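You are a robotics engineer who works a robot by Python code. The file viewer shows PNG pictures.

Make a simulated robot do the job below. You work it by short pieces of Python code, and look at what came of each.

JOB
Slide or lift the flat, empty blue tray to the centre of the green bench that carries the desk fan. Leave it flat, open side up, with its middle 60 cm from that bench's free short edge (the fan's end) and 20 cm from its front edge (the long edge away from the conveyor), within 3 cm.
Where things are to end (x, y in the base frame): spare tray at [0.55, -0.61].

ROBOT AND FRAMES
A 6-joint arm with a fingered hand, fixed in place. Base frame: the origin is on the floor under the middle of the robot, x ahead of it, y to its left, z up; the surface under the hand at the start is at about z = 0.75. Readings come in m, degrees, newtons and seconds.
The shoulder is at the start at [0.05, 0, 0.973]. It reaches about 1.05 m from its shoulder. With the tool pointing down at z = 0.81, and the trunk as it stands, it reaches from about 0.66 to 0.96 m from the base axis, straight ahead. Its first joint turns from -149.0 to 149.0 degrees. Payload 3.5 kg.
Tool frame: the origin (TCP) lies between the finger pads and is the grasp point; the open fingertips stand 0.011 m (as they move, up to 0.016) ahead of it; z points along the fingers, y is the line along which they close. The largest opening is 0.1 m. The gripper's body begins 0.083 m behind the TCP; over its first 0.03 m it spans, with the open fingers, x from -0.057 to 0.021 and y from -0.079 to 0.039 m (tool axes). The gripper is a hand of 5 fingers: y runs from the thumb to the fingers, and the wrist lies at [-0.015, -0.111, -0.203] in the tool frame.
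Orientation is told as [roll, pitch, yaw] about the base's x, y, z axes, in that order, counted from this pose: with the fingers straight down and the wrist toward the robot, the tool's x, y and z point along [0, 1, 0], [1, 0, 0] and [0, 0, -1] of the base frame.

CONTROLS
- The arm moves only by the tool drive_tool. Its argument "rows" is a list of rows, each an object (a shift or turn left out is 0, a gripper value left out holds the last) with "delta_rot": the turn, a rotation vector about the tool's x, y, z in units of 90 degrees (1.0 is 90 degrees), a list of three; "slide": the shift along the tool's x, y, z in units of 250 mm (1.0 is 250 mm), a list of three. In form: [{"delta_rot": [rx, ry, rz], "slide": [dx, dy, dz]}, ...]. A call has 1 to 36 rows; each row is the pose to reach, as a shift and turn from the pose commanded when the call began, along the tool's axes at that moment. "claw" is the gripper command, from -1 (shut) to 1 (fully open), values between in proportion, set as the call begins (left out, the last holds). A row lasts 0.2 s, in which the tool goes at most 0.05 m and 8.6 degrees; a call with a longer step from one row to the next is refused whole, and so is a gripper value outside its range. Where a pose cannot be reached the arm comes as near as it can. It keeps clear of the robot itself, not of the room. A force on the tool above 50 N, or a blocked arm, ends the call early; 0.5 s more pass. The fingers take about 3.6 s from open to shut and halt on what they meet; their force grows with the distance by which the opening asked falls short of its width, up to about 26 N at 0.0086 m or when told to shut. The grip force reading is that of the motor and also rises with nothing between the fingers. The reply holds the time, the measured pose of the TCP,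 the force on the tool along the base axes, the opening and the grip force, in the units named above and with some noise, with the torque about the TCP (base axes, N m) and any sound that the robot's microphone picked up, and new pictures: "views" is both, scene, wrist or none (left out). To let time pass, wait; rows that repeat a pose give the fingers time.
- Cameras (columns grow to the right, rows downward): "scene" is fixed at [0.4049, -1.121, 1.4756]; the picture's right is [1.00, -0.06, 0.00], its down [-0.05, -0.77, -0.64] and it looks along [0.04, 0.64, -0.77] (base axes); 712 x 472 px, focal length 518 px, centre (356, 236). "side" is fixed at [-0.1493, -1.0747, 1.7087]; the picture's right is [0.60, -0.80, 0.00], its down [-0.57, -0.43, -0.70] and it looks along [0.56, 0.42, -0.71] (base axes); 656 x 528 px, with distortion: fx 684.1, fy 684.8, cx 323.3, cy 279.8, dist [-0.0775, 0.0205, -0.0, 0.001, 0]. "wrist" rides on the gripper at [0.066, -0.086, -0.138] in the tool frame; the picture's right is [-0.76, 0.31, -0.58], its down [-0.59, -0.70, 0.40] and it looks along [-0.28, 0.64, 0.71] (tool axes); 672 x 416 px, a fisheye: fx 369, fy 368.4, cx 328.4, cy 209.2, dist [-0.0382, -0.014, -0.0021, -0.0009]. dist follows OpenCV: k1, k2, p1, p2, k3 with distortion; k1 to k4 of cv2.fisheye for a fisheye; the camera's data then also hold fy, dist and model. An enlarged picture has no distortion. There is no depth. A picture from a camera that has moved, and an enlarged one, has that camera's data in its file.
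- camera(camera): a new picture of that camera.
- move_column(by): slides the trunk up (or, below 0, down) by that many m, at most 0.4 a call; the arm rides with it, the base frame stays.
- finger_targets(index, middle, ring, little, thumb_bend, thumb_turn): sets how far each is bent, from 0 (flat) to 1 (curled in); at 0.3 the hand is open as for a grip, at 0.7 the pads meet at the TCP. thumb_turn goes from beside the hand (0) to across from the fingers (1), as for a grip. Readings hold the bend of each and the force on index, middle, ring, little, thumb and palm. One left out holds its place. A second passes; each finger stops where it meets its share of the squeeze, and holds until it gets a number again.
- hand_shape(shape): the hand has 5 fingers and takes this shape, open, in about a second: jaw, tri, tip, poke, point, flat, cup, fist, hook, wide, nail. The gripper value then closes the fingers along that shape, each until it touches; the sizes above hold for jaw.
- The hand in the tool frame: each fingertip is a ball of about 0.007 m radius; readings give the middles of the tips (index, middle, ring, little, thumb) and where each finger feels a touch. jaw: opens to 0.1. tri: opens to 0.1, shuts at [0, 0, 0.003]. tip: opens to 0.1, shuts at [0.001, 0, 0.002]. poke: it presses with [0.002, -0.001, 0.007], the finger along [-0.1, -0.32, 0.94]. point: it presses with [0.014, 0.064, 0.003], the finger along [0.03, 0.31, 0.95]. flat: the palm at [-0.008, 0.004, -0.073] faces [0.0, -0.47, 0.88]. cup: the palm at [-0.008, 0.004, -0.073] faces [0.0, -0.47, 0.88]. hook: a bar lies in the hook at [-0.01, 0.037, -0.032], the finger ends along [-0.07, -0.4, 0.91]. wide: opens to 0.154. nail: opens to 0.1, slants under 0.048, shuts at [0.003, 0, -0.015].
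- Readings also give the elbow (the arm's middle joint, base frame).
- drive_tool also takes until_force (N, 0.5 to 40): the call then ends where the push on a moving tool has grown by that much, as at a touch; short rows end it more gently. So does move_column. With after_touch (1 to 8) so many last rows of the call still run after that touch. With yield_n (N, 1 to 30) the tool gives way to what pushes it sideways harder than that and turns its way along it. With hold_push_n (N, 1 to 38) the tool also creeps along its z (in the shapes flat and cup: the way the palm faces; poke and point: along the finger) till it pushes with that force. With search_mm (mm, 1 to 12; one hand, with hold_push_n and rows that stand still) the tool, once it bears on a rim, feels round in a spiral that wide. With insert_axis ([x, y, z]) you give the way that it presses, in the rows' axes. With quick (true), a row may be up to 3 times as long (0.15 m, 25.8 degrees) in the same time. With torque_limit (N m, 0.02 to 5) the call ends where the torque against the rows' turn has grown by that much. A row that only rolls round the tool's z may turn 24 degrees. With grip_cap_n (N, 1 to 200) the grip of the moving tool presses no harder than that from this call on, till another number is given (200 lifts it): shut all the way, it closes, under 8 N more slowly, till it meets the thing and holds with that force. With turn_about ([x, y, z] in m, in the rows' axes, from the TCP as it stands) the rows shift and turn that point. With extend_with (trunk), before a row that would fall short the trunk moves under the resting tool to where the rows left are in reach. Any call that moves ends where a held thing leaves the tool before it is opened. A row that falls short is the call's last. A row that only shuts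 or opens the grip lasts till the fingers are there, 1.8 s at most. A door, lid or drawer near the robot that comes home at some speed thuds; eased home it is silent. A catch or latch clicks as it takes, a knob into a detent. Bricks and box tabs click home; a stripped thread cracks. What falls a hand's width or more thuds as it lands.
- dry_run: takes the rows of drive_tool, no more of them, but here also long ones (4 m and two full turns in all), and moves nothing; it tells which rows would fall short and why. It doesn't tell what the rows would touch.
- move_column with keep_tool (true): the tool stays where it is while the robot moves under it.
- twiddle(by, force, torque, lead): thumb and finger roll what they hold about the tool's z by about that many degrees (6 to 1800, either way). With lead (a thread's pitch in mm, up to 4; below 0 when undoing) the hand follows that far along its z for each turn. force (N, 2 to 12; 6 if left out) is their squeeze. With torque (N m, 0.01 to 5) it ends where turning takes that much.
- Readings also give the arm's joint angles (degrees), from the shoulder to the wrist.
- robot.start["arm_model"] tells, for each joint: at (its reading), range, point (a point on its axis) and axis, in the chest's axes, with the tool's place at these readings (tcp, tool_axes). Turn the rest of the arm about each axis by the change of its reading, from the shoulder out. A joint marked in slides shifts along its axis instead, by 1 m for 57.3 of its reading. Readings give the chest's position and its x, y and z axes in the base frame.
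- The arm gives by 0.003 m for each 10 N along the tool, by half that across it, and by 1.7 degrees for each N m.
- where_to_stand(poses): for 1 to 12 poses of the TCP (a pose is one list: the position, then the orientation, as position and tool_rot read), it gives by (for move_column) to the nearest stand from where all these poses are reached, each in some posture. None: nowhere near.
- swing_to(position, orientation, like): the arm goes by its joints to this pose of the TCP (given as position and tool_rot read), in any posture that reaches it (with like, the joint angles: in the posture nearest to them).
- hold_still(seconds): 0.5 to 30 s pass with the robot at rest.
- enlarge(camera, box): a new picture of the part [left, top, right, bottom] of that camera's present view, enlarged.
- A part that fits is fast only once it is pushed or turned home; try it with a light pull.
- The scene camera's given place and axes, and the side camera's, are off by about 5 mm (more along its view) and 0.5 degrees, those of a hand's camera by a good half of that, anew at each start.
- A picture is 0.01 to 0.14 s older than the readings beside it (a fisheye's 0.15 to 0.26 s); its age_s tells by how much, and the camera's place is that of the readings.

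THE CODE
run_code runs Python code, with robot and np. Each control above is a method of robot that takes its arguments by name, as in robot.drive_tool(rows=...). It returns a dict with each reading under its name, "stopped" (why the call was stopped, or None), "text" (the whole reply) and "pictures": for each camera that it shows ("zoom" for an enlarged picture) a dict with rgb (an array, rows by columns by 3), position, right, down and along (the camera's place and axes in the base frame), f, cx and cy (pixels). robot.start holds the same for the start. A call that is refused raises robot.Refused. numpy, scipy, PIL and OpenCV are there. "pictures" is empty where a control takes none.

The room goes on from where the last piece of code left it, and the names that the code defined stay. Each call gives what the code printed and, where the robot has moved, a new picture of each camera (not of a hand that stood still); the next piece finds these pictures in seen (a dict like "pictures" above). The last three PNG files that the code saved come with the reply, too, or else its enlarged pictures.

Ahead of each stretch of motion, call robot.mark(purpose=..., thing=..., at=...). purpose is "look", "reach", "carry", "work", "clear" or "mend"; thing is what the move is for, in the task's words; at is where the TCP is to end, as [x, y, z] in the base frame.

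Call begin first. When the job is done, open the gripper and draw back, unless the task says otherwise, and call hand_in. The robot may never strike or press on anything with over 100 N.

Request:
begin()

```text
The code runs in /workdir/runs/start0.
t: 0.0
position: [0.5023, -0.3604, 1.0118]
tool_rot: [0.1, -0.1, 0.0]
contact_force: [-0.1, -1.1, -0.2]
ft_torque: [0.03, -0.05, -0.02]
gripper_width: 0.0998
grasp_force: 0.1
shape: jaw
bend: [0.3, 0.3, 0.3, 0.3, 0.3, 0.98]
finger forces: [0.1, 0.0, 0.0, 0.0, 0.1, 0.0]
fingertips: [[0.0056, 0.0553, 0.0], [-0.0117, 0.0578, 0.0036], [-0.0277, 0.0569, 0.0002], [-0.0434, 0.0525, -0.0208], [-0.0007, -0.0588, 0.0031]]
joint angles: [47.7, 115.4, 0.0, 4.7, 26.4, -88.7, -42.0]
elbow: [0.3312, -0.3085, 1.1702]
trunk travel left (down, up): [-0.468, 0.242]
chest position: [-0.0001, -0.0001, 0.9723]
chest axes: [[1.0, 0.0002, 0.0011], [-0.0002, 1.0, 0.0002], [-0.0011, -0.0002, 1.0]]
at 0 s; pictures: scene, wrist, side
```

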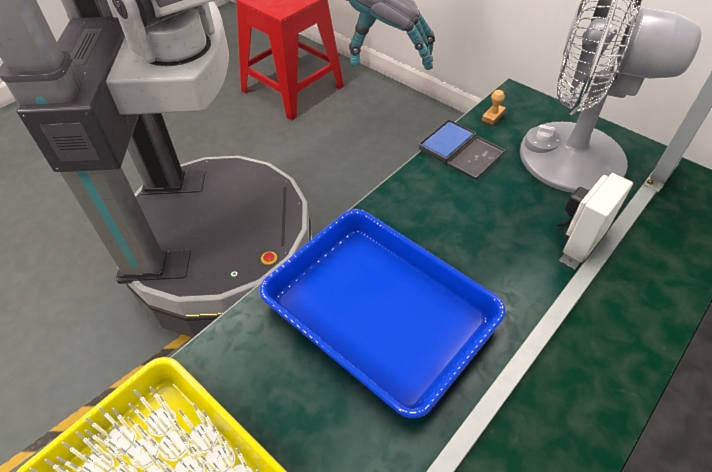

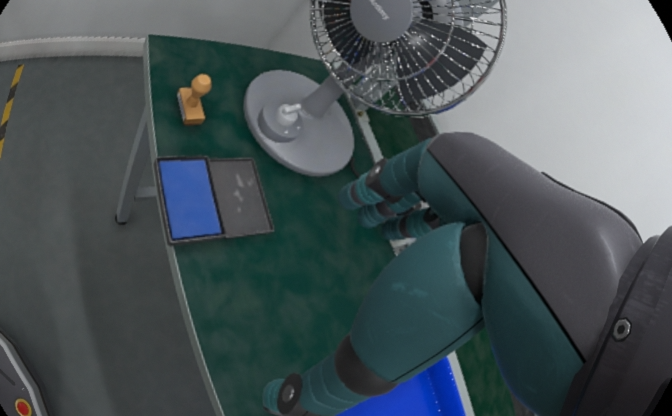

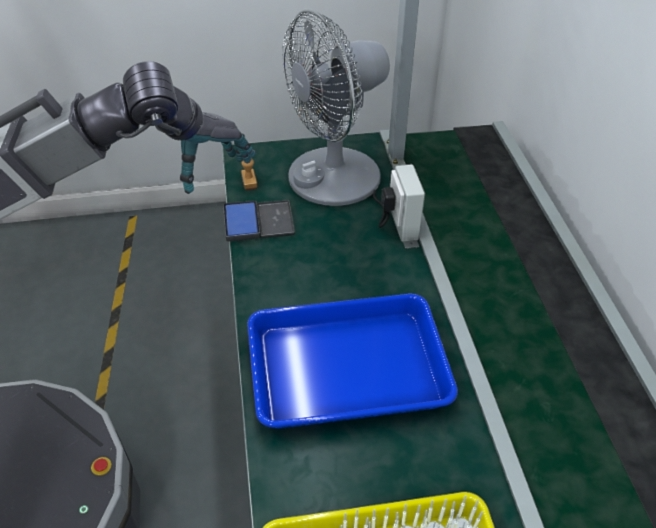

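```python
import numpy as np, cv2
from PIL import Image
S=robot.start
print(S.keys())
for k,v in S['pictures'].items():
    print(k,{a:(b if a!='rgb' else b.shape) for a,b in v.items()})
print(S['arm_model'])
for k in ['scene','side']:
    im=S['pictures'][k]['rgb']
    Image.fromarray(im).resize((im.shape[1]*2,im.shape[0]*2),Image.LANCZOS).save(k+'_0.png')
```

```text
dict_keys(['stopped', 'text', 't', 'position', 'tool_rot', 'contact_force', 'ft_torque', 'gripper_width', 'grasp_force', 'shape', 'bend', 'finger forces', 'fingertips', 'joint angles', 'elbow', 'trunk travel left (down, up)', 'chest position', 'chest axes', 'pictures', 'arm_model'])
scene {'position': array([ 0.4049, -1.121 ,  1.4756]), 'right': array([ 0.9982, -0.0594,  0.    ]), 'down': array([-0.0457, -0.7675, -0.6394]), 'along': array([ 0.038 ,  0.6383, -0.7689]), 'f': 518.0, 'cx': 356.0, 'cy': 236.0, 'age_s': 0.04, 'rgb': (472, 712, 3)}
wrist {'position': array([ 0.4139, -0.2952,  1.1501]), 'right': array([ 0.3065, -0.7573,  0.5767]), 'down': array([-0.7029, -0.5887, -0.3993]), 'along': array([ 0.6419, -0.283 , -0.7128]), 'f': 369.0, 'cx': 328.4, 'cy': 209.2, 'fy': 368.4, 'dist': array([-0.0382, -0.014 , -0.0021, -0.0009]), 'model': 'fisheye', 'age_s': 0.222, 'rgb': (416, 672, 3)}
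side {'position': array([-0.1493, -1.0747,  1.7087]), 'right': array([ 0.5959, -0.8031,  0.    ]), 'down': array([-0.5735, -0.4256, -0.7   ]), 'along': array([ 0.5621,  0.4171, -0.7142]), 'f': 684.1, 'cx': 323.3, 'cy': 279.8, 'fy': 684.8, 'dist': array([-0.0775,  0.0205, -0.    ,  0.001 ,  0.    ]), 'model': 'radial', 'age_s': 0.043, 'rgb': (528, 656, 3)}
{'at': [47.71, 115.39, 0.0, 4.72, 26.45, -88.66, -41.96], 'range': [[-147.0, 147.0], [38.0, 138.0], [0.0, 0.0], [0.0, 19.0], [-164.0, 164.0], [-115.0, 115.0], [-172.0, 172.0]], 'point': [[0.0509, 0.0002, -0.1297], [0.051, 0.0002, 0.0003], [0.27, -0.2404, 0.1544], [0.3324, -0.3089, 0.1983], [0.3324, -0.3089, 0.1983], [0.3932, -0.3757, 0.2411], [0.4322, -0.3757, 0.1891]], 'axis': [[-0.0011, -0.0002, -1.0], [-0.7398, -0.6729, 0.0009], [0.0, 0.0, 0.0], [0.6083, -0.6683, 0.4282], [0.6083, -0.6683, 0.4282], [-0.5343, -0.7438, -0.4017], [0.6009, 0.0, -0.7993]], 'slides': [False, False, False, True, False, False, False], 'tcp': [0.5042, -0.3607, 0.038], 'tool_axes': [[-0.0002, 1.0, -0.0002], [1.0, 0.0002, -0.0011], [-0.0011, -0.0002, -1.0]]}
at 0 s; pictures: scene_0.png, side_0.png
```

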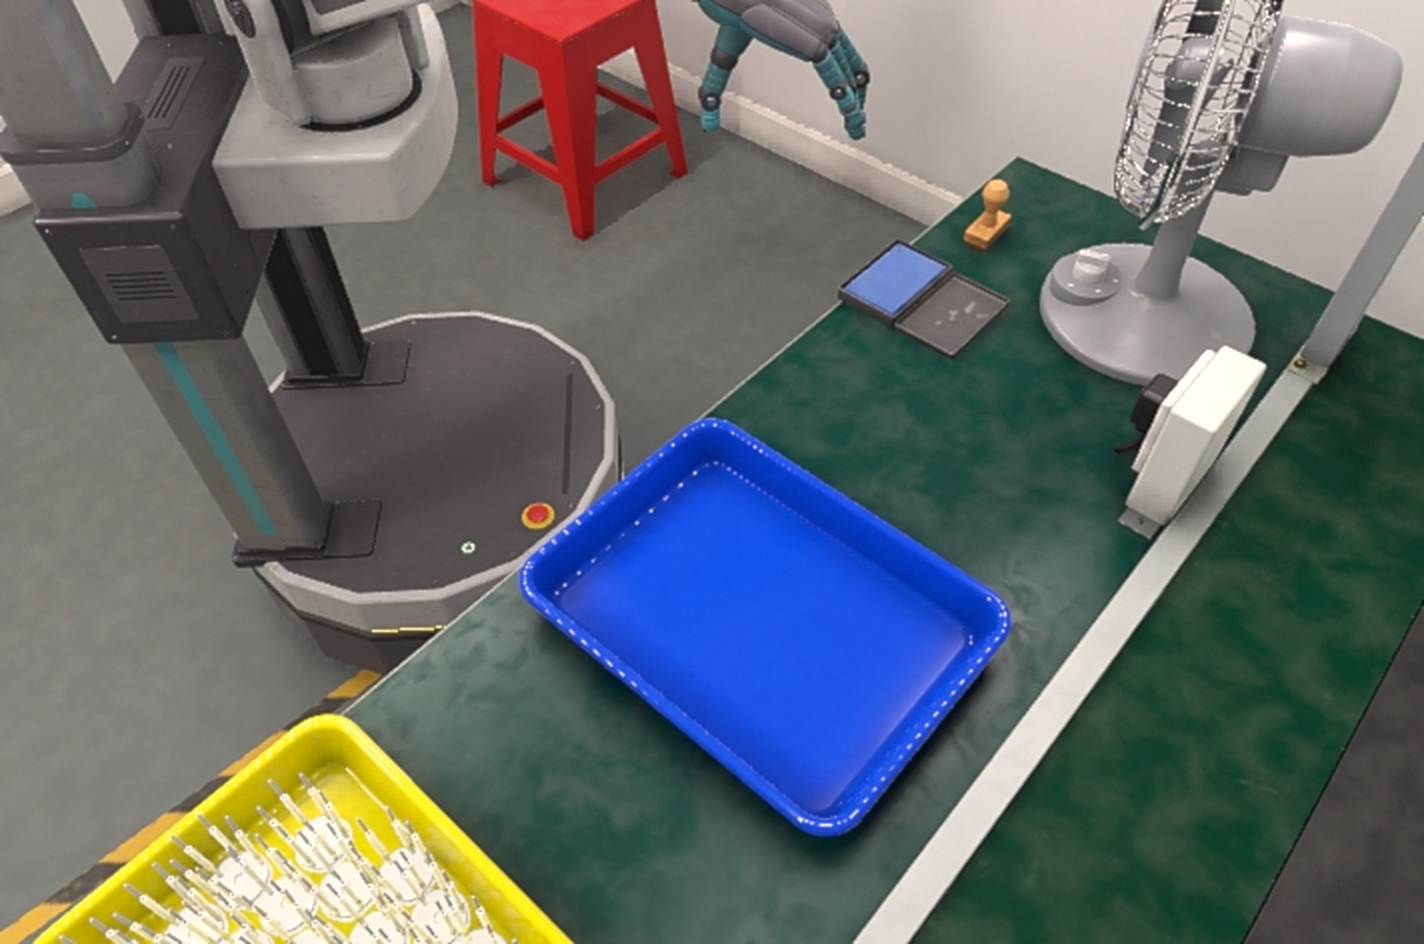

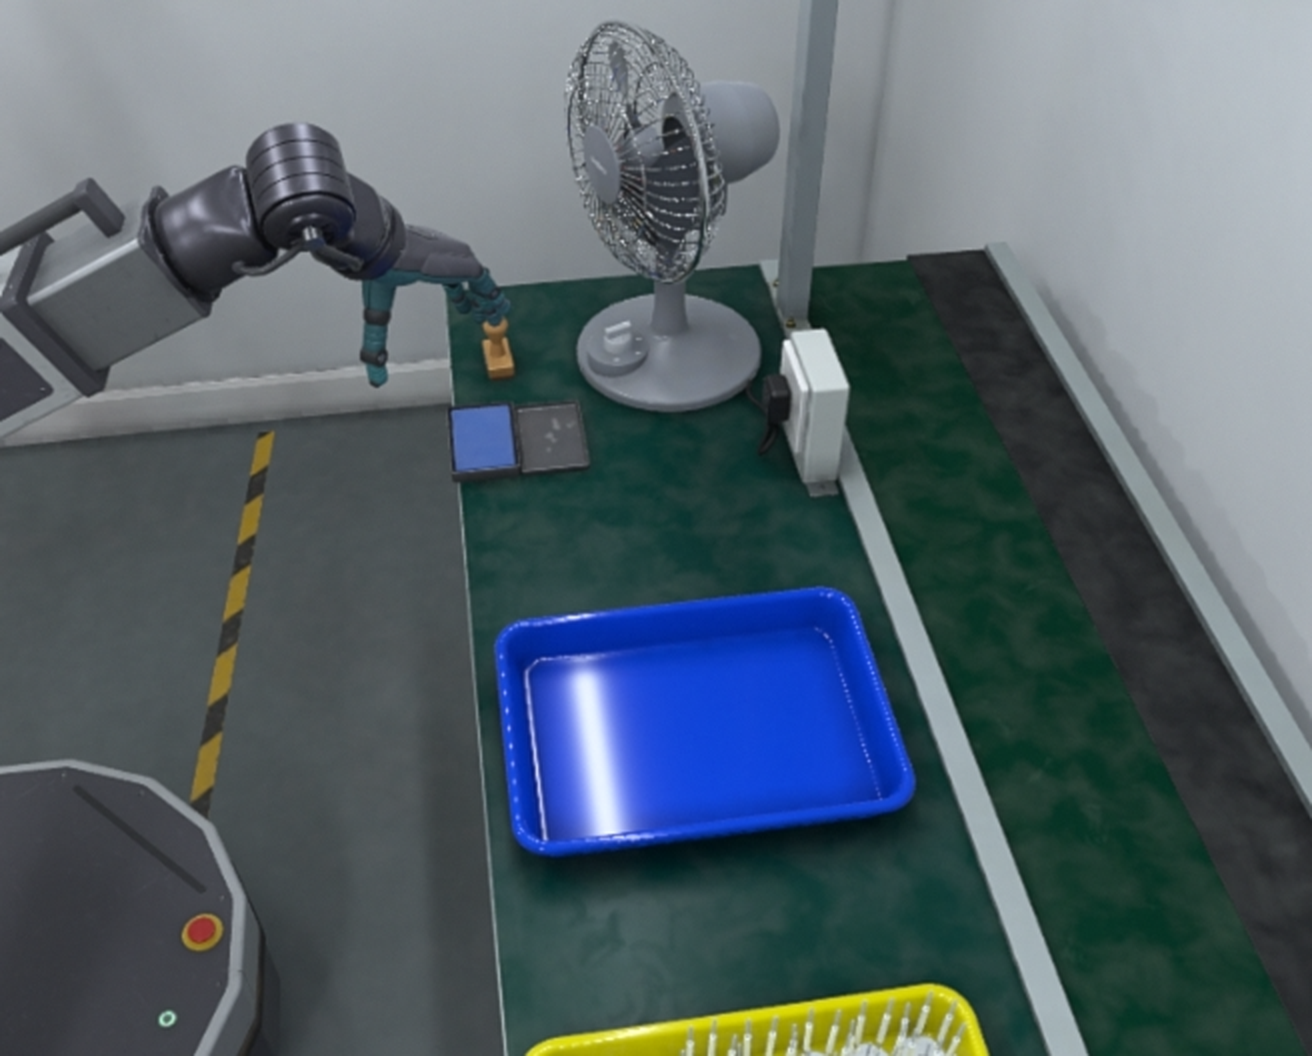

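```python
def ray(c,u,v):
    f=c['f']; fy=c.get('fy',f)
    K=np.array([[f,0,c['cx']],[0,fy,c['cy']],[0,0,1.]])
    p=np.array([[[u,v]]],float)
    m=c.get('model')
    if m=='fisheye': n=cv2.fisheye.undistortPoints(p,K,np.array(c['dist'],float))[0,0]
    elif m=='radial': n=cv2.undistortPoints(p,K,np.array(c['dist'],float))[0,0]
    else: n=np.array([(u-c['cx'])/f,(v-c['cy'])/fy])
    d=np.array(c['right'])*n[0]+np.array(c['down'])*n[1]+np.array(c['along'])
    return np.array(c['position']),d/np.linalg.norm(d)
def onz(c,u,v,z):
    o,d=ray(c,u,v); return o+d*(z-o[2])/d[2]
def tri(*obs):
    A=np.zeros((3,3));b=np.zeros(3);rs=[]
    for c,u,v in obs:
        o,d=ray(c,u,v);M=np.eye(3)-np.outer(d,d);A+=M;b+=M@o;rs.append((o,M))
    p=np.linalg.solve(A,b)
    return p,[round(float(np.linalg.norm(M@(p-o))),4) for o,M in rs]
def proj(c,P):
    P=np.atleast_2d(np.array(P,float))
    Rm=np.array([c['right'],c['down'],c['along']])
    q=(P-np.array(c['position']))@Rm.T
    f=c['f']; fy=c.get('fy',f)
    K=np.array([[f,0,c['cx']],[0,fy,c['cy']],[0,0,1.]])
    m=c.get('model')
    if m=='fisheye': return cv2.fisheye.projectPoints(q[:,None,:],np.zeros(3),np.zeros(3),K,np.array(c['dist'],float))[0][:,0]
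    return cv2.projectPoints(q,np.zeros(3),np.zeros(3),K,np.array(c['dist'],float) if m=='radial' else None)[0][:,0]
np.set_printoptions(precision=4,suppress=True)
P0=S['pictures']; sc,sd,wr=P0['scene'],P0['side'],P0['wrist']
print('bench corner',tri((sc,509,78.5),(sd,223,144),(wr,147,35)))
print('pad corner',tri((sc,476,178),(sd,294.5,233),(wr,273,232)))
for n,(u,v) in dict(a=(509,78.5),b=(350,209),c=(172,356),d=(711,169)).items(): print('sc',n,onz(sc,u,v,0.75))
for n,(u,v) in dict(a=(223,144),b=(230,245),c=(252,526),d=(380,132),e=(455,130)).items(): print('sd',n,onz(sd,u,v,0.75))
print('tray corners')
for a,b in [((356,210),(251,314)),((262,292),(263,424)),((412,417),(455,398)),((505,306),(421,296))]:
    print(tri((sc,*a),(sd,*b)))
z1=robot.enlarge(camera='scene',box=[245,195,525,430])['pictures']['zoom']
z2=robot.enlarge(camera='side',box=[230,270,480,450])['pictures']['zoom']
print({a:(b if a!='rgb' else b.shape) for a,b in z1.items()})
print({a:(b if a!='rgb' else b.shape) for a,b in z2.items()})
```

```text
bench corner (array([ 0.8412, -0.0372,  0.7441]), [0.0045, 0.0044, 0.0044])
pad corner (array([ 0.6802, -0.3904,  0.7562]), [0.0073, 0.0056, 0.0039])
sc a [ 0.8428 -0.0422  0.75  ]
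sc b [ 0.4333 -0.4512  0.75  ]
sc c [ 0.146  -0.7399  0.75  ]
sc d [ 1.1747 -0.3841  0.75  ]
sd a [ 0.8325 -0.0399  0.75  ]
sd b [ 0.5711 -0.2997  0.75  ]
sd c [ 0.1385 -0.7311  0.75  ]
sd d [ 1.1049 -0.3205  0.75  ]
sd e [ 1.2263 -0.4666  0.75  ]
tray corners
(array([ 0.4436, -0.4684,  0.7647]), [0.0004, 0.0004])
(array([ 0.2782, -0.6361,  0.7584]), [0.0003, 0.0003])
(array([ 0.4966, -0.8644,  0.7749]), [0.0002, 0.0002])
(array([ 0.6666, -0.697 ,  0.7702]), [0.0025, 0.0025])
{'position': array([ 0.4049, -1.121 ,  1.4756]), 'right': array([ 0.9982, -0.0594,  0.    ]), 'down': array([-0.0457, -0.7675, -0.6394]), 'along': array([ 0.038 ,  0.6383, -0.7689]), 'f': 1040.4, 'cx': 297.8, 'cy': 82.3, 'age_s': 0.04, 'rgb': (472, 712, 3)}
{'position': array([-0.1493, -1.0747,  1.7087]), 'right': array([ 0.5959, -0.8031,  0.    ]), 'down': array([-0.5735, -0.4256, -0.7   ]), 'along': array([ 0.5621,  0.4171, -0.7142]), 'f': 1781.9, 'cx': 244.6, 'cy': 53.1, 'age_s': 0.043, 'rgb': (527, 656, 3)}
at 0 s; pictures: 002_zoom.png, 003_zoom.png
```

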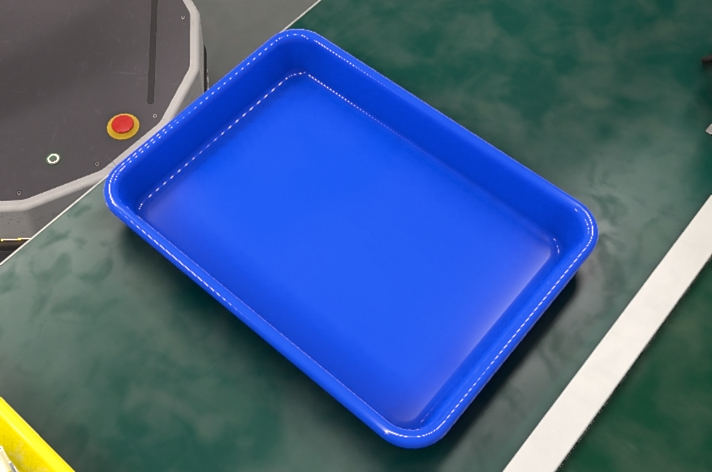

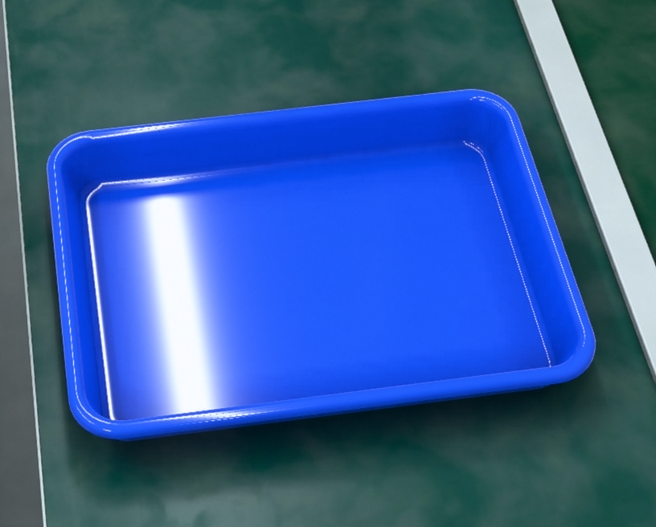

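```python
from scipy.optimize import least_squares
def blue_contour(c):
    im=c['rgb'].astype(int)
    m=((im[...,2]>110)&(im[...,2]-im[...,1]>45)&(im[...,2]-im[...,0]>55)).astype(np.uint8)
    m=cv2.morphologyEx(m,cv2.MORPH_CLOSE,np.ones((5,5),np.uint8))
    cs,_=cv2.findContours(m,cv2.RETR_EXTERNAL,cv2.CHAIN_APPROX_NONE)
    return max(cs,key=cv2.contourArea)[:,0,:].astype(float)
def sdf(P,cx,cy,th,a,b,r):
    d=P[:,:2]-[cx,cy]; c,s=np.cos(th),np.sin(th)
    q=np.abs(np.c_[d@[c,s],d@[-s,c]])-[a-r,b-r]
    return np.linalg.norm(np.maximum(q,0),axis=1)+np.minimum(q.max(1),0)-r
def rays(c,pts): return np.array([ray(c,*p)[1] for p in pts])
def fit1(c,z,pts=None,x0=(0.47,-0.67,-0.8,0.17,0.125,0.025)):
    if pts is None: pts=blue_contour(c)[::4]
    D=rays(c,pts); o=np.array(c['position']); P=o+D*((z-o[2])/D[:,2])[:,None]
    r=least_squares(lambda x:sdf(P,*x),x0,loss='soft_l1',f_scale=0.001)
    return r.x,np.std(r.fun)
for z in [0.77,0.78,0.79,0.8,0.81]:
    print(z,fit1(z1,z),fit1(z2,z))
za=robot.enlarge(camera='scene',box=[250,245,370,345])
za=robot.enlarge(camera='side',box=[235,370,345,450])
za=robot.enlarge(camera='side',box=[380,340,490,430])
```

```text
0.77 (array([ 0.4709, -0.6672, -0.7807,  0.1692,  0.128 ,  0.0337]), np.float64(0.0002950552397881351)) (array([ 0.4685, -0.6696, -0.7843,  0.1682,  0.1277,  0.0335]), np.float64(0.00030139771663930943))
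0.78 (array([ 0.47  , -0.6736, -0.7807,  0.1668,  0.1262,  0.0332]), np.float64(0.00029087247917668847)) (array([ 0.4619, -0.6739, -0.7843,  0.1664,  0.1263,  0.0331]), np.float64(0.00029818585413934765))
0.79 (array([ 0.469 , -0.6801, -0.7807,  0.1644,  0.1244,  0.0327]), np.float64(0.0002866897773886428)) (array([ 0.4553, -0.6782, -0.7843,  0.1646,  0.1249,  0.0328]), np.float64(0.00029497402906921994))
0.8 (array([ 0.4681, -0.6865, -0.7807,  0.162 ,  0.1226,  0.0323]), np.float64(0.0002825071333173644)) (array([ 0.4488, -0.6825, -0.7843,  0.1628,  0.1236,  0.0324]), np.float64(0.00029176224233930654))
0.81 (array([ 0.4672, -0.6929, -0.7807,  0.1596,  0.1207,  0.0318]), np.float64(0.00027832454630455654)) (array([ 0.4422, -0.6869, -0.7843,  0.161 ,  0.1222,  0.0321]), np.float64(0.00028855049346686345))
at 0 s; pictures: 004_zoom.png, 005_zoom.png, 006_zoom.png
```

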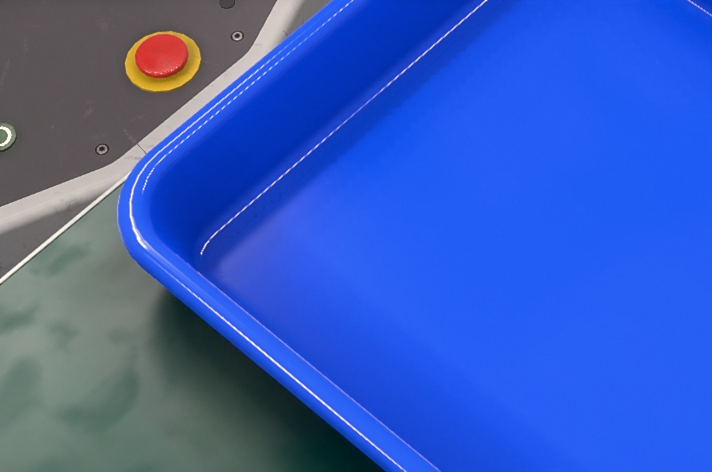

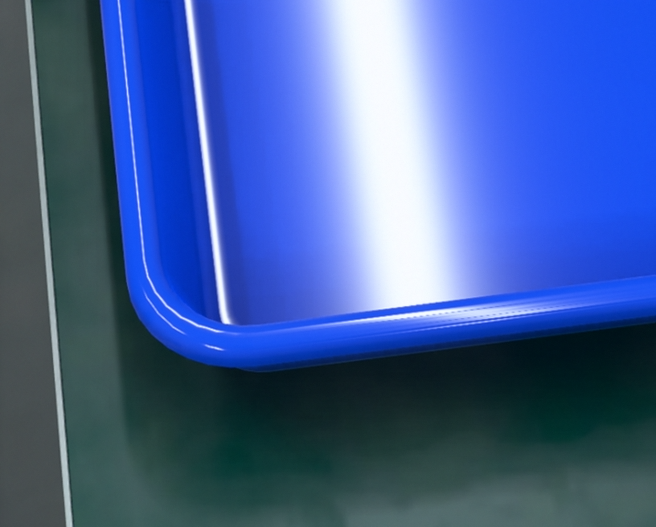

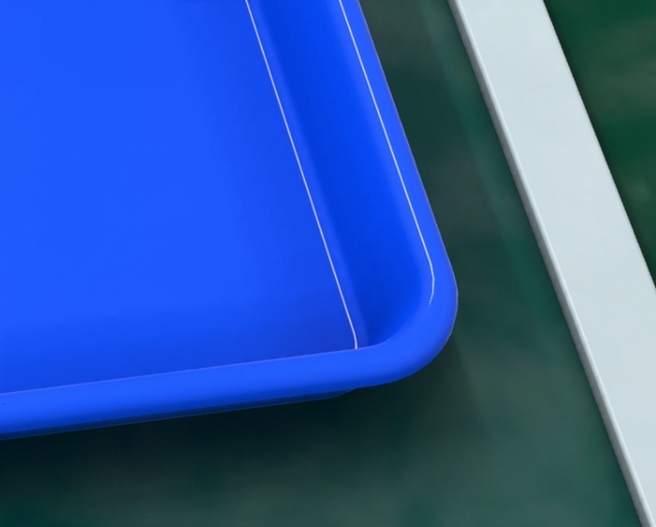

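```python
zf1=robot.enlarge(camera='scene',box=[330,0,460,86])['pictures']['zoom']
zf2=robot.enlarge(camera='side',box=[165,125,305,245])['pictures']['zoom']
zf3=robot.enlarge(camera='scene',box=[400,68,580,188])['pictures']['zoom']
from scipy.spatial.transform import Rotation as Rot
R0=np.array([[0,1,0],[1,0,0],[0,0,-1.]]).T
def Rtool(rpy): return Rot.from_euler('xyz',rpy,degrees=True).as_matrix()@R0
tips=np.array(S['position'])+np.array(S['fingertips'])@Rtool(S['tool_rot']).T
print(tips)
for n,z in [('f1',zf1),('f2',zf2),('f3',zf3)]:
    im=z['rgb'].copy(); im=cv2.resize(im,None,fx=2,fy=2,interpolation=cv2.INTER_CUBIC)
    uv=proj(z,tips); print(uv)
    for p,t in zip(uv,tips):
        rr=0.007*z['f']/((t-z['position'])@z['along'])
        cv2.circle(im,(int(p[0]*2),int(p[1]*2)),int(rr*2),(255,0,0),1)
    Image.fromarray(im).save(n+'.png')
```

```text
[[ 0.5576 -0.3548  1.0119]
 [ 0.5601 -0.3721  1.0083]
 [ 0.5592 -0.3881  1.0117]
 [ 0.5548 -0.4038  1.0326]
 [ 0.4435 -0.3611  1.0086]]
[[498.6494 297.7828]
 [513.968  340.2309]
 [519.8733 360.2499]
 [519.9081 325.7487]
 [120.2488 331.7525]]
[[324.5259 120.598 ]
 [361.893  140.2264]
 [390.0338 148.3786]
 [408.9727 123.4119]
 [136.5697 274.253 ]]
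[[  84.7416  -53.631 ]
 [  95.7426  -23.1467]
 [  99.9836   -8.77  ]
 [ 100.0086  -33.5471]
 [-187.008   -29.2355]]
at 0 s; pictures: f1.png, f2.png, f3.png
```

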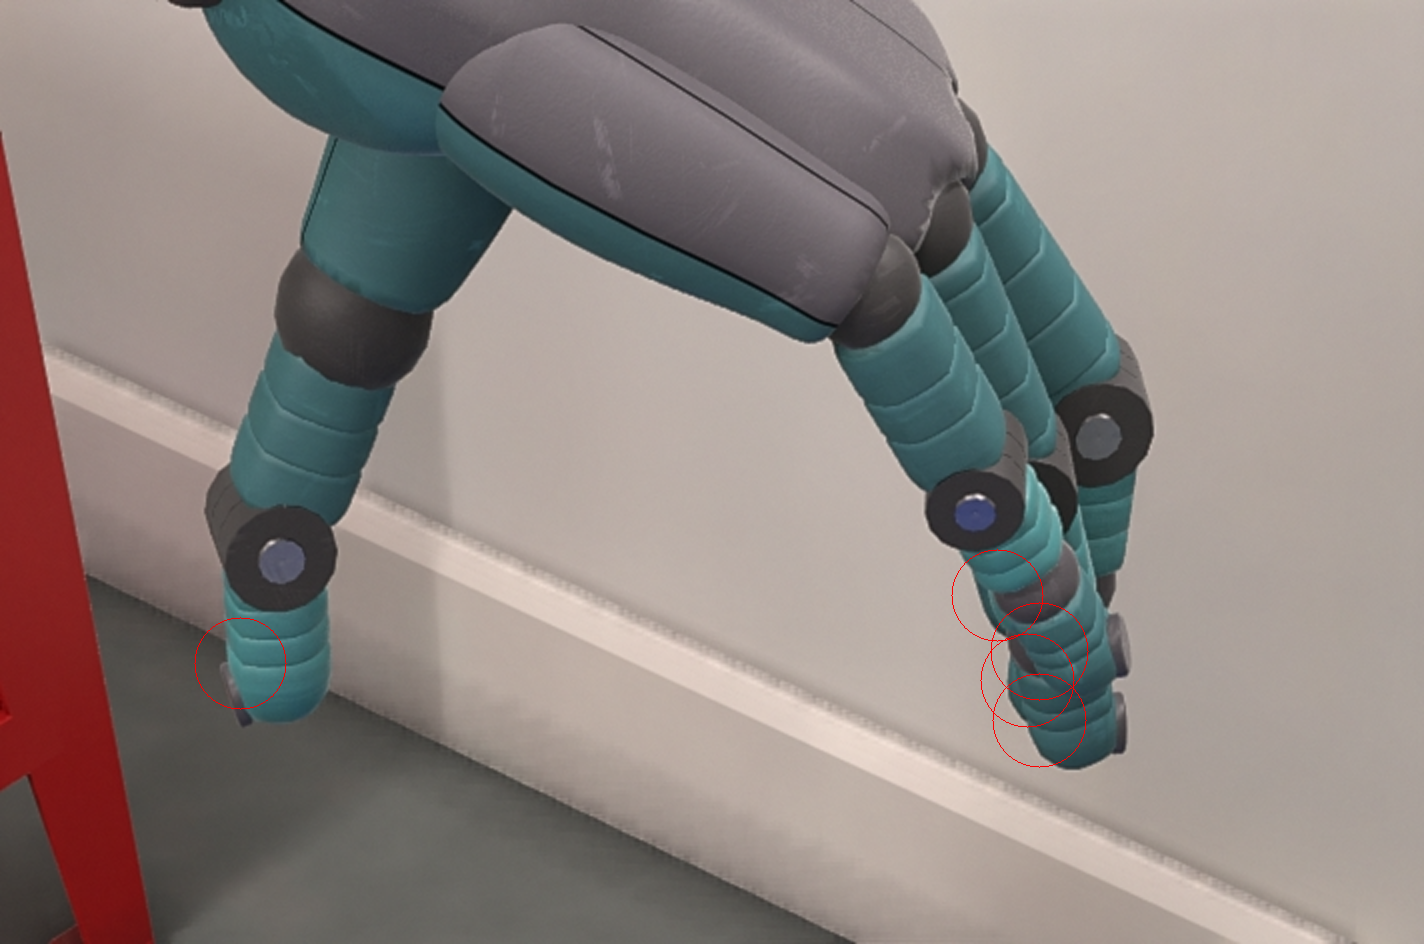

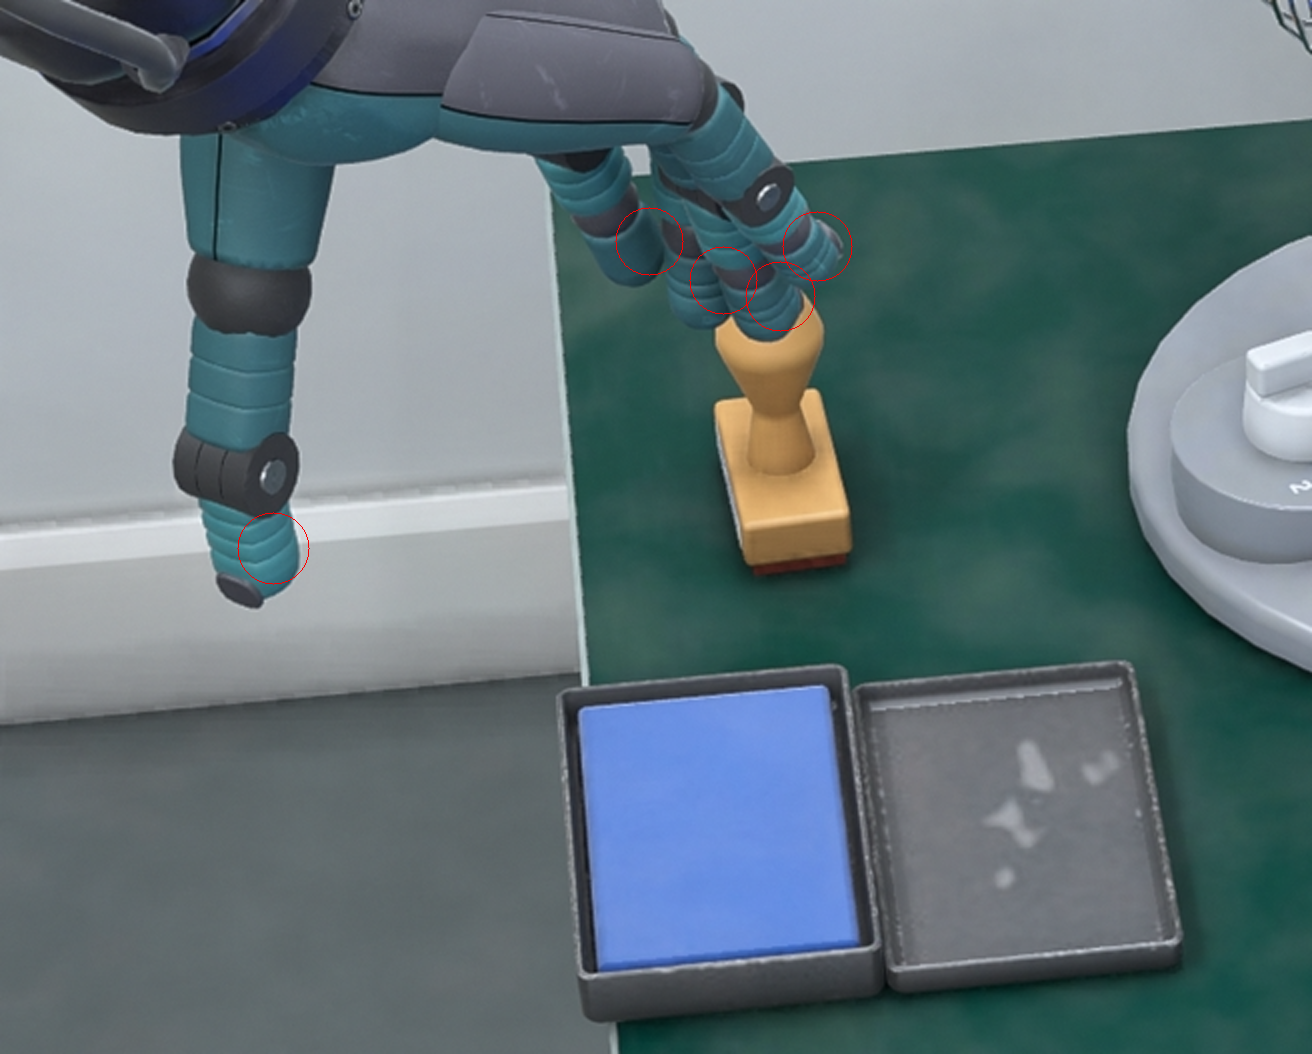

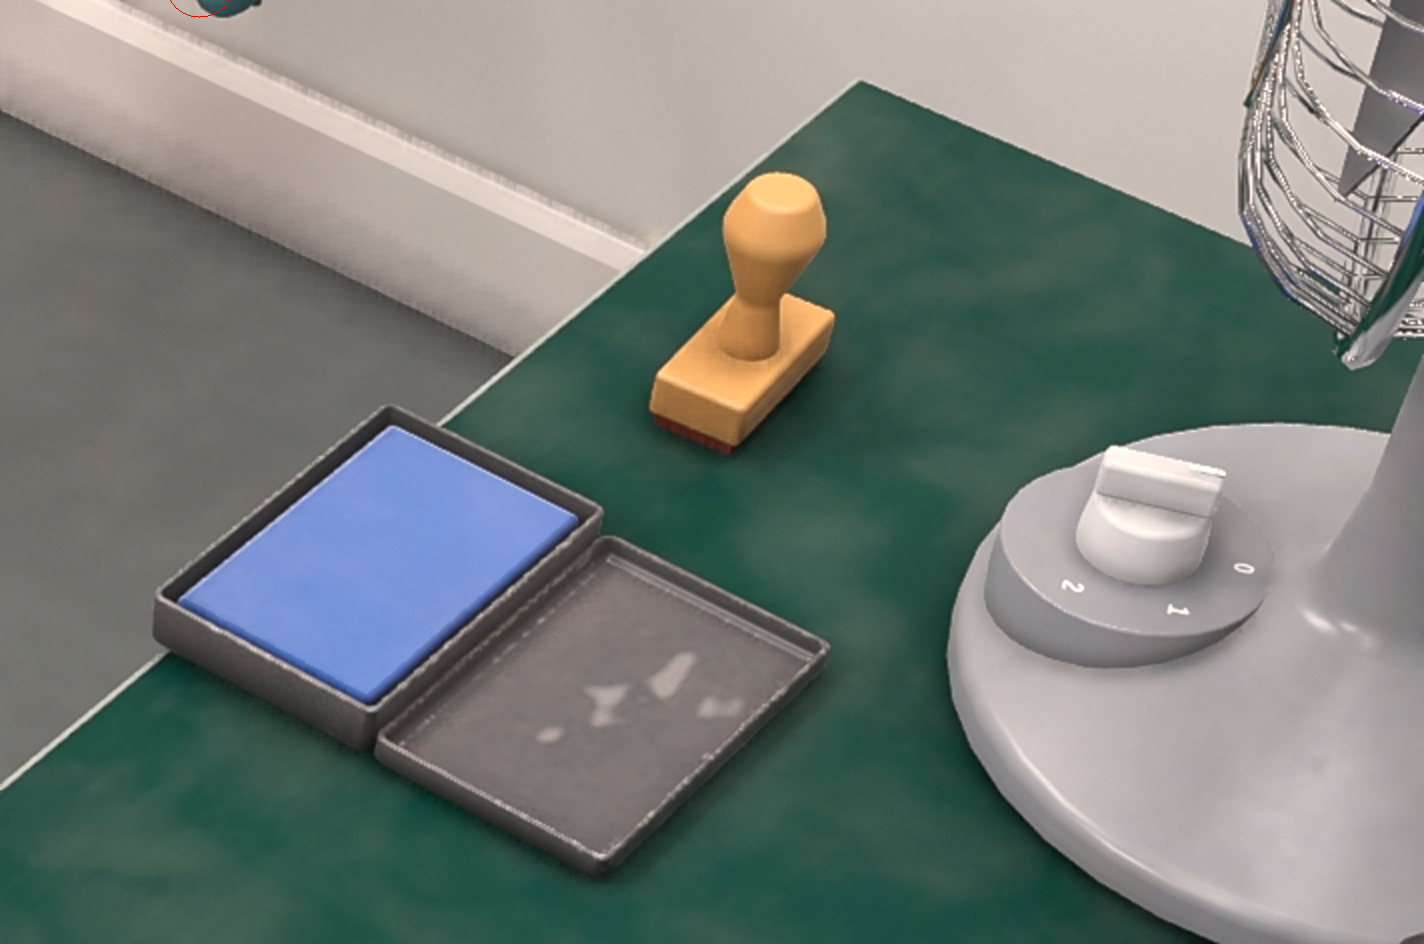

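```python
def corr(c,x):
    c=dict(c); Rm=Rot.from_rotvec(x[:3]).as_matrix()
    for k in ['right','down','along']: c[k]=Rm@np.array(c[k])
    c['position']=np.array(c['position'])+x[3:6]
    return c
h=lambda u,v:((u-0.5)/2,(v-0.5)/2)
known=[(0,zf1,h(279,672),tips[4]),(0,zf1,h(1074,724),tips[2]),(1,zf2,h(256,558),tips[4]),(1,zf2,h(769,306),tips[2]),(1,zf2,h(632,254),tips[0]),(1,zf2,h(701,294),tips[1])]
feat={'A':[(0,zf3,h(394,426)),(1,zf2,h(580,709)),(2,wr,(159,160))],
'B':[(0,zf3,h(578,518)),(1,zf2,h(826,686)),(2,wr,(206,159))],
'C':[(0,zf3,h(372,698)),(1,zf2,h(858,940)),(2,wr,(222,233))],
'D':[(0,zf3,h(179,601)),(1,zf2,h(598,965)),(2,wr,(173,238))],
'spot':[(0,zf3,h(549,735)),(1,zf2,h(1004,878))],
's1':[(0,zf3,h(731,454)),(1,zf2,h(845,566))],
's2':[(0,zf3,h(656,424)),(1,zf2,h(755,574))],
'corner':[(0,zf3,h(862,81)),(2,wr,(149,35))],
'estop':[(0,sc,h(538,512)),(1,sd,h(201,930))],
'green':[(0,sc,h(468,547)),(1,sd,h(167,1018))],
'bolt':[(0,sc,h(1300,363)),(1,sd,h(791,323))],
'foot':[(0,sc,h(1119,521)),(1,sd,h(810,496))]}
names=list(feat)
X0=np.array([tri(*[(c,*p) for _,c,p in feat[n]])[0] for n in names])
c1=blue_contour(z1)[::25]; c2=blue_contour(z2)[::25]
edge=[(0,sc,h(702,417)),(0,sc,h(345,712)),(0,zf3,h(2,789)),(0,zf3,h(862,81)),(1,sd,h(460,490)),(1,sd,h(505,1050)),(1,zf2,h(556,200))]
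def res(x):
    cs=x[:18].reshape(3,6); X=x[18:18+3*len(names)].reshape(-1,3); t=x[-10:-3]; zb,ea,ed=x[-3:]
    r=[]
    for i,s in enumerate([1,1,0.6]): r+=list(cs[i,:3]/np.radians(0.4*s))+list(cs[i,3:]/(0.005*s))
    for i,c,p,P in known: r+=list((proj(corr(c,cs[i]),P)[0]-p)/c['f']/0.001)
    for n,P in zip(names,X):
        for i,c,p in feat[n]: r+=list((proj(corr(c,cs[i]),P)[0]-p)/c['f']/(0.003 if i==2 else 0.0012 if c['f']<1000 else 0.0005))
        if n in('s1','s2','corner'): r.append((P[2]-zb)/0.001)
    for i,c,pts in [(0,z1,c1),(1,z2,c2)]:
        cc=corr(c,cs[i]); D=rays(cc,pts); o=cc['position']; P=o+D*((t[6]-o[2])/D[:,2])[:,None]
        r+=list(sdf(P,*t[:6])/0.002)
    for i,c,p in edge:
        P=onz(corr(c,cs[i]),*p,zb); r.append((P[:2]@[np.cos(ea),np.sin(ea)]-ed)/0.0015)
    r.append((zb-0.75)/0.006)
    return np.array(r)
x0=np.r_[np.zeros(18),X0.ravel(),0.465,-0.68,-0.78,0.165,0.125,0.033,0.785,0.75,-0.785,0.62]
sol=least_squares(res,x0,x_scale=0.01); x=sol.x
cov=np.linalg.inv(sol.jac.T@sol.jac); sig=np.sqrt(np.diag(cov))
CS=x[:18].reshape(3,6); print(CS, sol.cost)
for n,P in zip(names,x[18:18+3*len(names)].reshape(-1,3)): print(n,P)
print(x[-10:],sig[-10:])
scc,sdc=corr(sc,CS[0]),corr(sd,CS[1])
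print('fan bottom',tri((scc,572,112),(sdc,335,140)),'socket top',tri((scc,*h(1225,347)),(sdc,*h(792,332))),tri((scc,*h(1175,412)),(sdc,*h(815,391))))
z2c=corr(z2,CS[1]); z1c=corr(z1,CS[0])
for nm,c,p in [('floor corner side',z2c,(97,186)),('floor corner scene',z1c,(299,73))]: print(nm,onz(c,*p,0.755))
```

```text
[[-0.0005  0.0073  0.0003 -0.0021 -0.001   0.0029]
 [-0.0022 -0.0039 -0.0013  0.0002  0.001  -0.0001]
 [ 0.001  -0.0004  0.0024  0.0019  0.002  -0.001 ]] 10.329462308706209
A [ 0.6569 -0.2176  0.7625]
B [ 0.6989 -0.263   0.7647]
C [ 0.63   -0.3323  0.7653]
D [ 0.5863 -0.2883  0.7639]
spot [ 0.6777 -0.3371  0.7541]
s1 [ 0.7527 -0.2219  0.7505]
s2 [ 0.735  -0.2066  0.7506]
corner [ 0.8345 -0.0448  0.7508]
estop [ 0.1905 -0.1706  0.2586]
green [ 0.0918 -0.2249  0.2557]
bolt [ 1.0141 -0.4277  0.7636]
foot [ 0.7858 -0.5961  0.75  ]
[ 0.462  -0.6786 -0.7826  0.1655  0.1252  0.0329  0.7881  0.7507 -0.7878
  0.6204] [0.0015 0.0016 0.0046 0.0007 0.0006 0.0017 0.0021 0.0023 0.0034 0.0014]
fan bottom (array([ 0.8291, -0.384 ,  0.9048]), [0.0001, 0.0001]) socket top (array([ 0.8649, -0.5127,  0.8747]), [0.0002, 0.0002]) (array([ 0.7993, -0.5807,  0.8721]), [0.0, 0.0])
floor corner side [ 0.4408 -0.5137  0.755 ]
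floor corner scene [ 0.4349 -0.5112  0.755 ]
at 0 s; pictures: none, as the robot has not moved
```

```python
C0=x[-10:-8].copy(); th=x[-8]
e2=np.array([np.cos(th),np.sin(th),0]); u=np.array([-np.sin(th),np.cos(th),0])
goal=np.array([0.55,-0.61])
cmd_p=np.array(S['position']); cmd_R=Rtool([0,0,0])
def rows_for(poses):
    return [dict(slide=list(map(float,cmd_R.T@(p-cmd_p)/0.25)),delta_rot=list(map(float,Rot.from_matrix(cmd_R.T@R).as_rotvec()/(np.pi/2)))) for p,R in poses]
def rpy(R): return Rot.from_matrix(R@R0.T).as_euler('xyz',degrees=True)
yaw=np.degrees(np.arctan2(u[1],u[0]))
G=np.r_[C0,0.777]+0.116*u
E=G+np.r_[goal-C0,0]
for lean in [0,5]:
    Rg=Rot.from_rotvec(-u*np.radians(lean)).as_matrix()@Rtool([0,0,yaw])
    w=G+Rg@[-0.015,-0.111,-0.203]
    print(lean,rpy(Rg),G,E,w,np.linalg.norm(w-[0.051,0,0.973]))
    print(robot.dry_run(rows=rows_for([(G+[0,0,0.055],Rg),(G,Rg),(E,Rg),(E+[0,0,0.06],Rg),(E+[0,0,0.2]-0.12*e2-0.04*u,Rg)]))['text'])
```

```text
0 [ 0.      0.     45.1608] [ 0.5438 -0.5963  0.777 ] [ 0.6318 -0.5277  0.777 ] [ 0.4762 -0.6856  0.98  ] 0.8067689404934473
would fall short: row 1, 2, 3, 4, 5 (row 1: the arm would meet the robot's body; short by 0.199 m and 30.0 degrees; the last pose is in reach with the trunk moved by 0.2 m; with extend_with the robot looks for a place from which the rows are in reach)
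fingertips at the last pose, as now bent (base frame): [[0.554, -0.429, 0.976], [0.567, -0.439, 0.972], [0.579, -0.451, 0.976], [0.587, -0.465, 0.997], [0.478, -0.513, 0.973]]
5 [-5.      0.     45.1608] [ 0.5438 -0.5963  0.777 ] [ 0.6318 -0.5277  0.777 ] [ 0.4636 -0.6731  0.9805] 0.7895155024968724
would fall short: row 1, 2, 3, 4, 5 (row 1: the arm would meet the robot's body; short by 0.196 m and 30.0 degrees; the last pose is in reach with the trunk moved by 0.15 m; with extend_with the robot looks for a place from which the rows are in reach)
fingertips at the last pose, as now bent (base frame): [[0.554, -0.429, 0.976], [0.568, -0.44, 0.973], [0.579, -0.451, 0.979], [0.586, -0.463, 1.001], [0.479, -0.513, 0.973]]
at 0 s; pictures: scene, wrist, side
```

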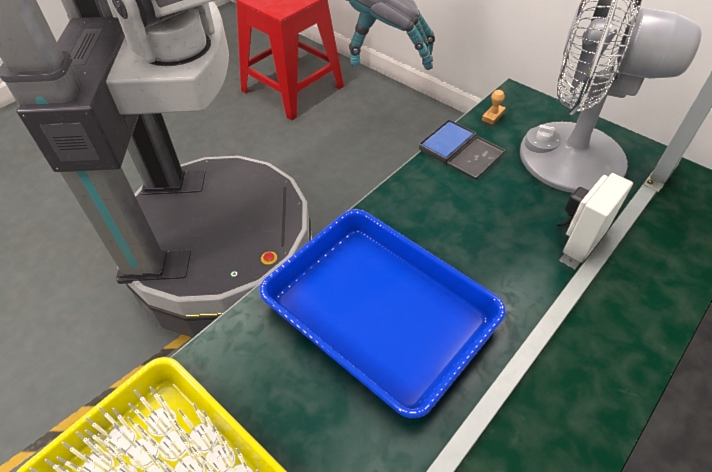

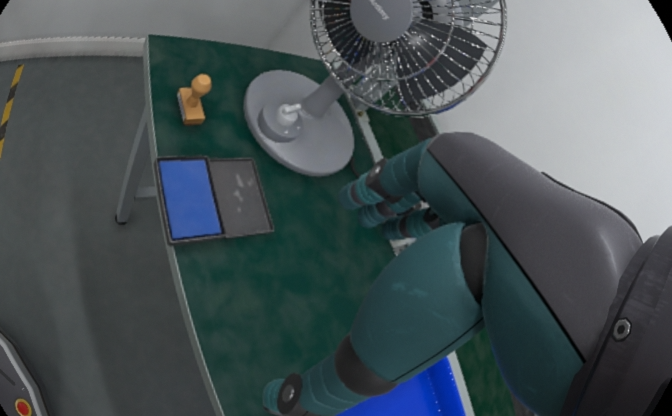

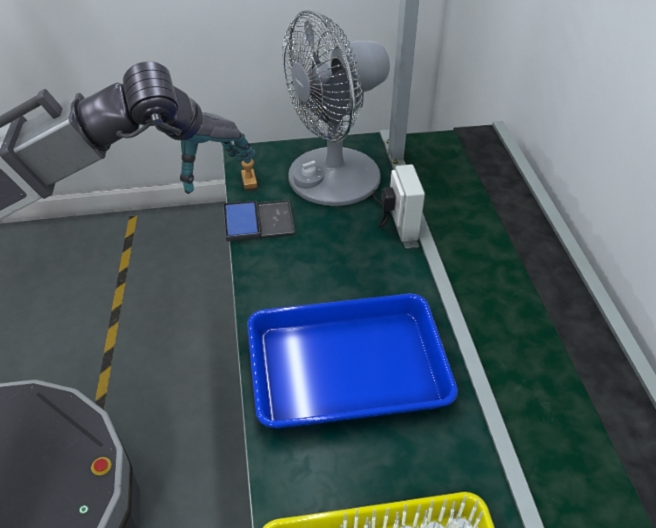

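```python
AM=S['arm_model']
def fk(q,dz=0):
    T=np.eye(4)
    for i in range(7):
        a=np.array(AM['axis'][i]); p=np.array(AM['point'][i]); d=np.radians(q[i]-AM['at'][i]); M=np.eye(4)
        if AM['slides'][i]: M[:3,3]=a*d
        else:
            Rm=Rot.from_rotvec(a*d).as_matrix(); M[:3,:3]=Rm; M[:3,3]=p-Rm@p
        T=T@M
    CA=np.array(S['chest axes']).T
    return CA@(T[:3,:3]@AM['tcp']+T[:3,3])+S['chest position']+np.array([0,0,dz]), CA@T[:3,:3]@np.array(AM['tool_axes']).T
def ik(p,R,q0=None,dz=0):
    q0=np.array(AM['at'] if q0 is None else q0,float)
    def f(q):
        pp,RR=fk(q,dz); return np.r_[pp-p,0.3*Rot.from_matrix(RR@R.T).as_rotvec(),q[2]]
    return least_squares(f,q0).x
def test(name,G,Rg):
    E=G+np.r_[goal-C0,0]
    t=robot.dry_run(rows=rows_for([(G+[0,0,0.055],Rg),(G,Rg),(E,Rg),(E+[0,0,0.06],Rg)]))['text'].split('\n')[0]
    print(name,rpy(Rg).round(),ik(G,Rg).round(),ik(E,Rg).round(),'\n   ',t)
for lean in [10,15,20,25,30]:
    test('fanwall lean%d'%lean,G,Rot.from_rotvec(-u*np.radians(lean)).as_matrix()@Rtool([0,0,yaw]))
for pit in [10,20]:
    for lean in [10,15,20]:
        test('fanwall pitch%d lean%d'%(pit,lean),G,Rtool([-lean,pit,yaw]))
for lean in [0,10]:
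    test('otherwall lean%d'%lean,np.r_[C0,0.777]-0.116*u,Rtool([lean,0,yaw-180]))
test('front wall',np.r_[C0,0.777]-0.156*e2,Rtool([0,0,yaw-90]))
test('front wall fan side',np.r_[C0,0.777]-0.156*e2+0.06*u,Rtool([0,0,yaw-90]))
```

```text
fanwall lean10 [-10.   0.  45.] [  59.   91.   -0.   17.   38.  -91. -107.] [  51.   91.   -0.   16.   38.  -86. -100.] 
    would fall short: row 1, 2, 3, 4 (row 1: the arm would meet the robot's body; short by 0.188 m and 29.0 degrees; another posture of the arm reaches the last pose; with extend_with the robot looks for a place from which the rows are in reach)
fanwall lean15 [-15.   0.  45.] [  59.   90.   -0.   16.   39.  -87. -110.] [  51.   90.    0.   15.   39.  -82. -104.] 
    would fall short: row 1 (row 1: the arm would meet the robot's body; short by 0.167 m and 27.0 degrees; another posture of the arm reaches the last pose; with extend_with the robot looks for a place from which the rows are in reach)
fanwall lean20 [-20.   0.  45.] [  59.   90.   -0.   15.   41.  -84. -114.] [  51.   90.   -0.   14.   40.  -78. -107.] 
    every row is in reach
fanwall lean25 [-25.   0.  45.] [  60.   90.    0.   14.   43.  -80. -118.] [  51.   90.   -0.   14.   41.  -74. -111.] 
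    every row is in reach
fanwall lean30 [-30.   0.  45.] [  60.   89.   -0.   13.   45.  -76. -122.] [  51.   89.   -0.   13.   43.  -70. -115.] 
    every row is in reach
fanwall pitch10 lean10 [-10.  10.  45.] [  56.   92.    0.   16.   28.  -89. -105.] [ 48.  92.   0.  16.  28. -85. -98.] 
    would fall short: row 1, 2, 3, 4 (row 1: the arm would meet the robot's body; short by 0.196 m and 31.0 degrees; another posture of the arm reaches the last pose; with extend_with the robot looks for a place from which the rows are in reach)
fanwall pitch10 lean15 [-15.  10.  45.] [  56.   92.    0.   15.   30.  -85. -109.] [  48.   92.   -0.   15.   28.  -81. -101.] 
    would fall short: row 1, 2, 3 (row 1: the arm would meet the robot's body; short by 0.185 m and 31.0 degrees; another posture of the arm reaches the last pose; with extend_with the robot looks for a place from which the rows are in reach)
fanwall pitch10 lean20 [-20.  10.  45.] [  57.   91.    0.   14.   31.  -81. -112.] [  48.   91.    0.   14.   29.  -77. -105.] 
    every row is in reach
fanwall pitch20 lean10 [-10.  20.  45.] [  53.   92.    0.   16.   18.  -87. -103.] [ 45.  92.  -0.  16.  17. -84. -95.] 
    would fall short: row 1, 2, 3, 4 (row 1: the arm would meet the robot's body; short by 0.202 m and 35.0 degrees; another posture of the arm reaches the last pose; with extend_with the robot looks for a place from which the rows are in reach)
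fanwall pitch20 lean15 [-15.  20.  45.] [  54.   92.    0.   15.   19.  -83. -107.] [ 45.  92.  -0.  15.  18. -80. -98.] 
    would fall short: row 1, 2, 3, 4 (row 1: the arm would meet the robot's body; short by 0.196 m and 35.0 degrees; another posture of the arm reaches the last pose; with extend_with the robot looks for a place from which the rows are in reach)
fanwall pitch20 lean20 [-20.  20.  45.] [  54.   92.    0.   14.   21.  -79. -110.] [  45.   92.   -0.   14.   19.  -76. -102.] 
    every row is in reach
otherwall lean0 [   0.    0. -135.] [ 59.  91.  -0.  17. -36. -82.  78.] [ 51.  91.   0.  17. -37. -87.  85.] 
    every row is in reach
otherwall lean10 [  10.    0. -135.] [ 60.  90.   0.  15. -35. -73.  83.] [ 51.  90.  -0.  15. -36. -78.  91.] 
    every row is in reach
front wall [  0.   0. -45.] [ 67.  91.  -0.   4.  16. -57. -27.] [ 55.  91.   0.   3.   8. -55. -13.] 
    every row is in reach
front wall fan side [  0.   0. -45.] [ 61.  91.   0.   3.  12. -55. -20.] [ 49.  91.  -0.   2.   3. -54.  -5.] 
    every row is in reach
at 0 s; pictures: scene, wrist, side
```

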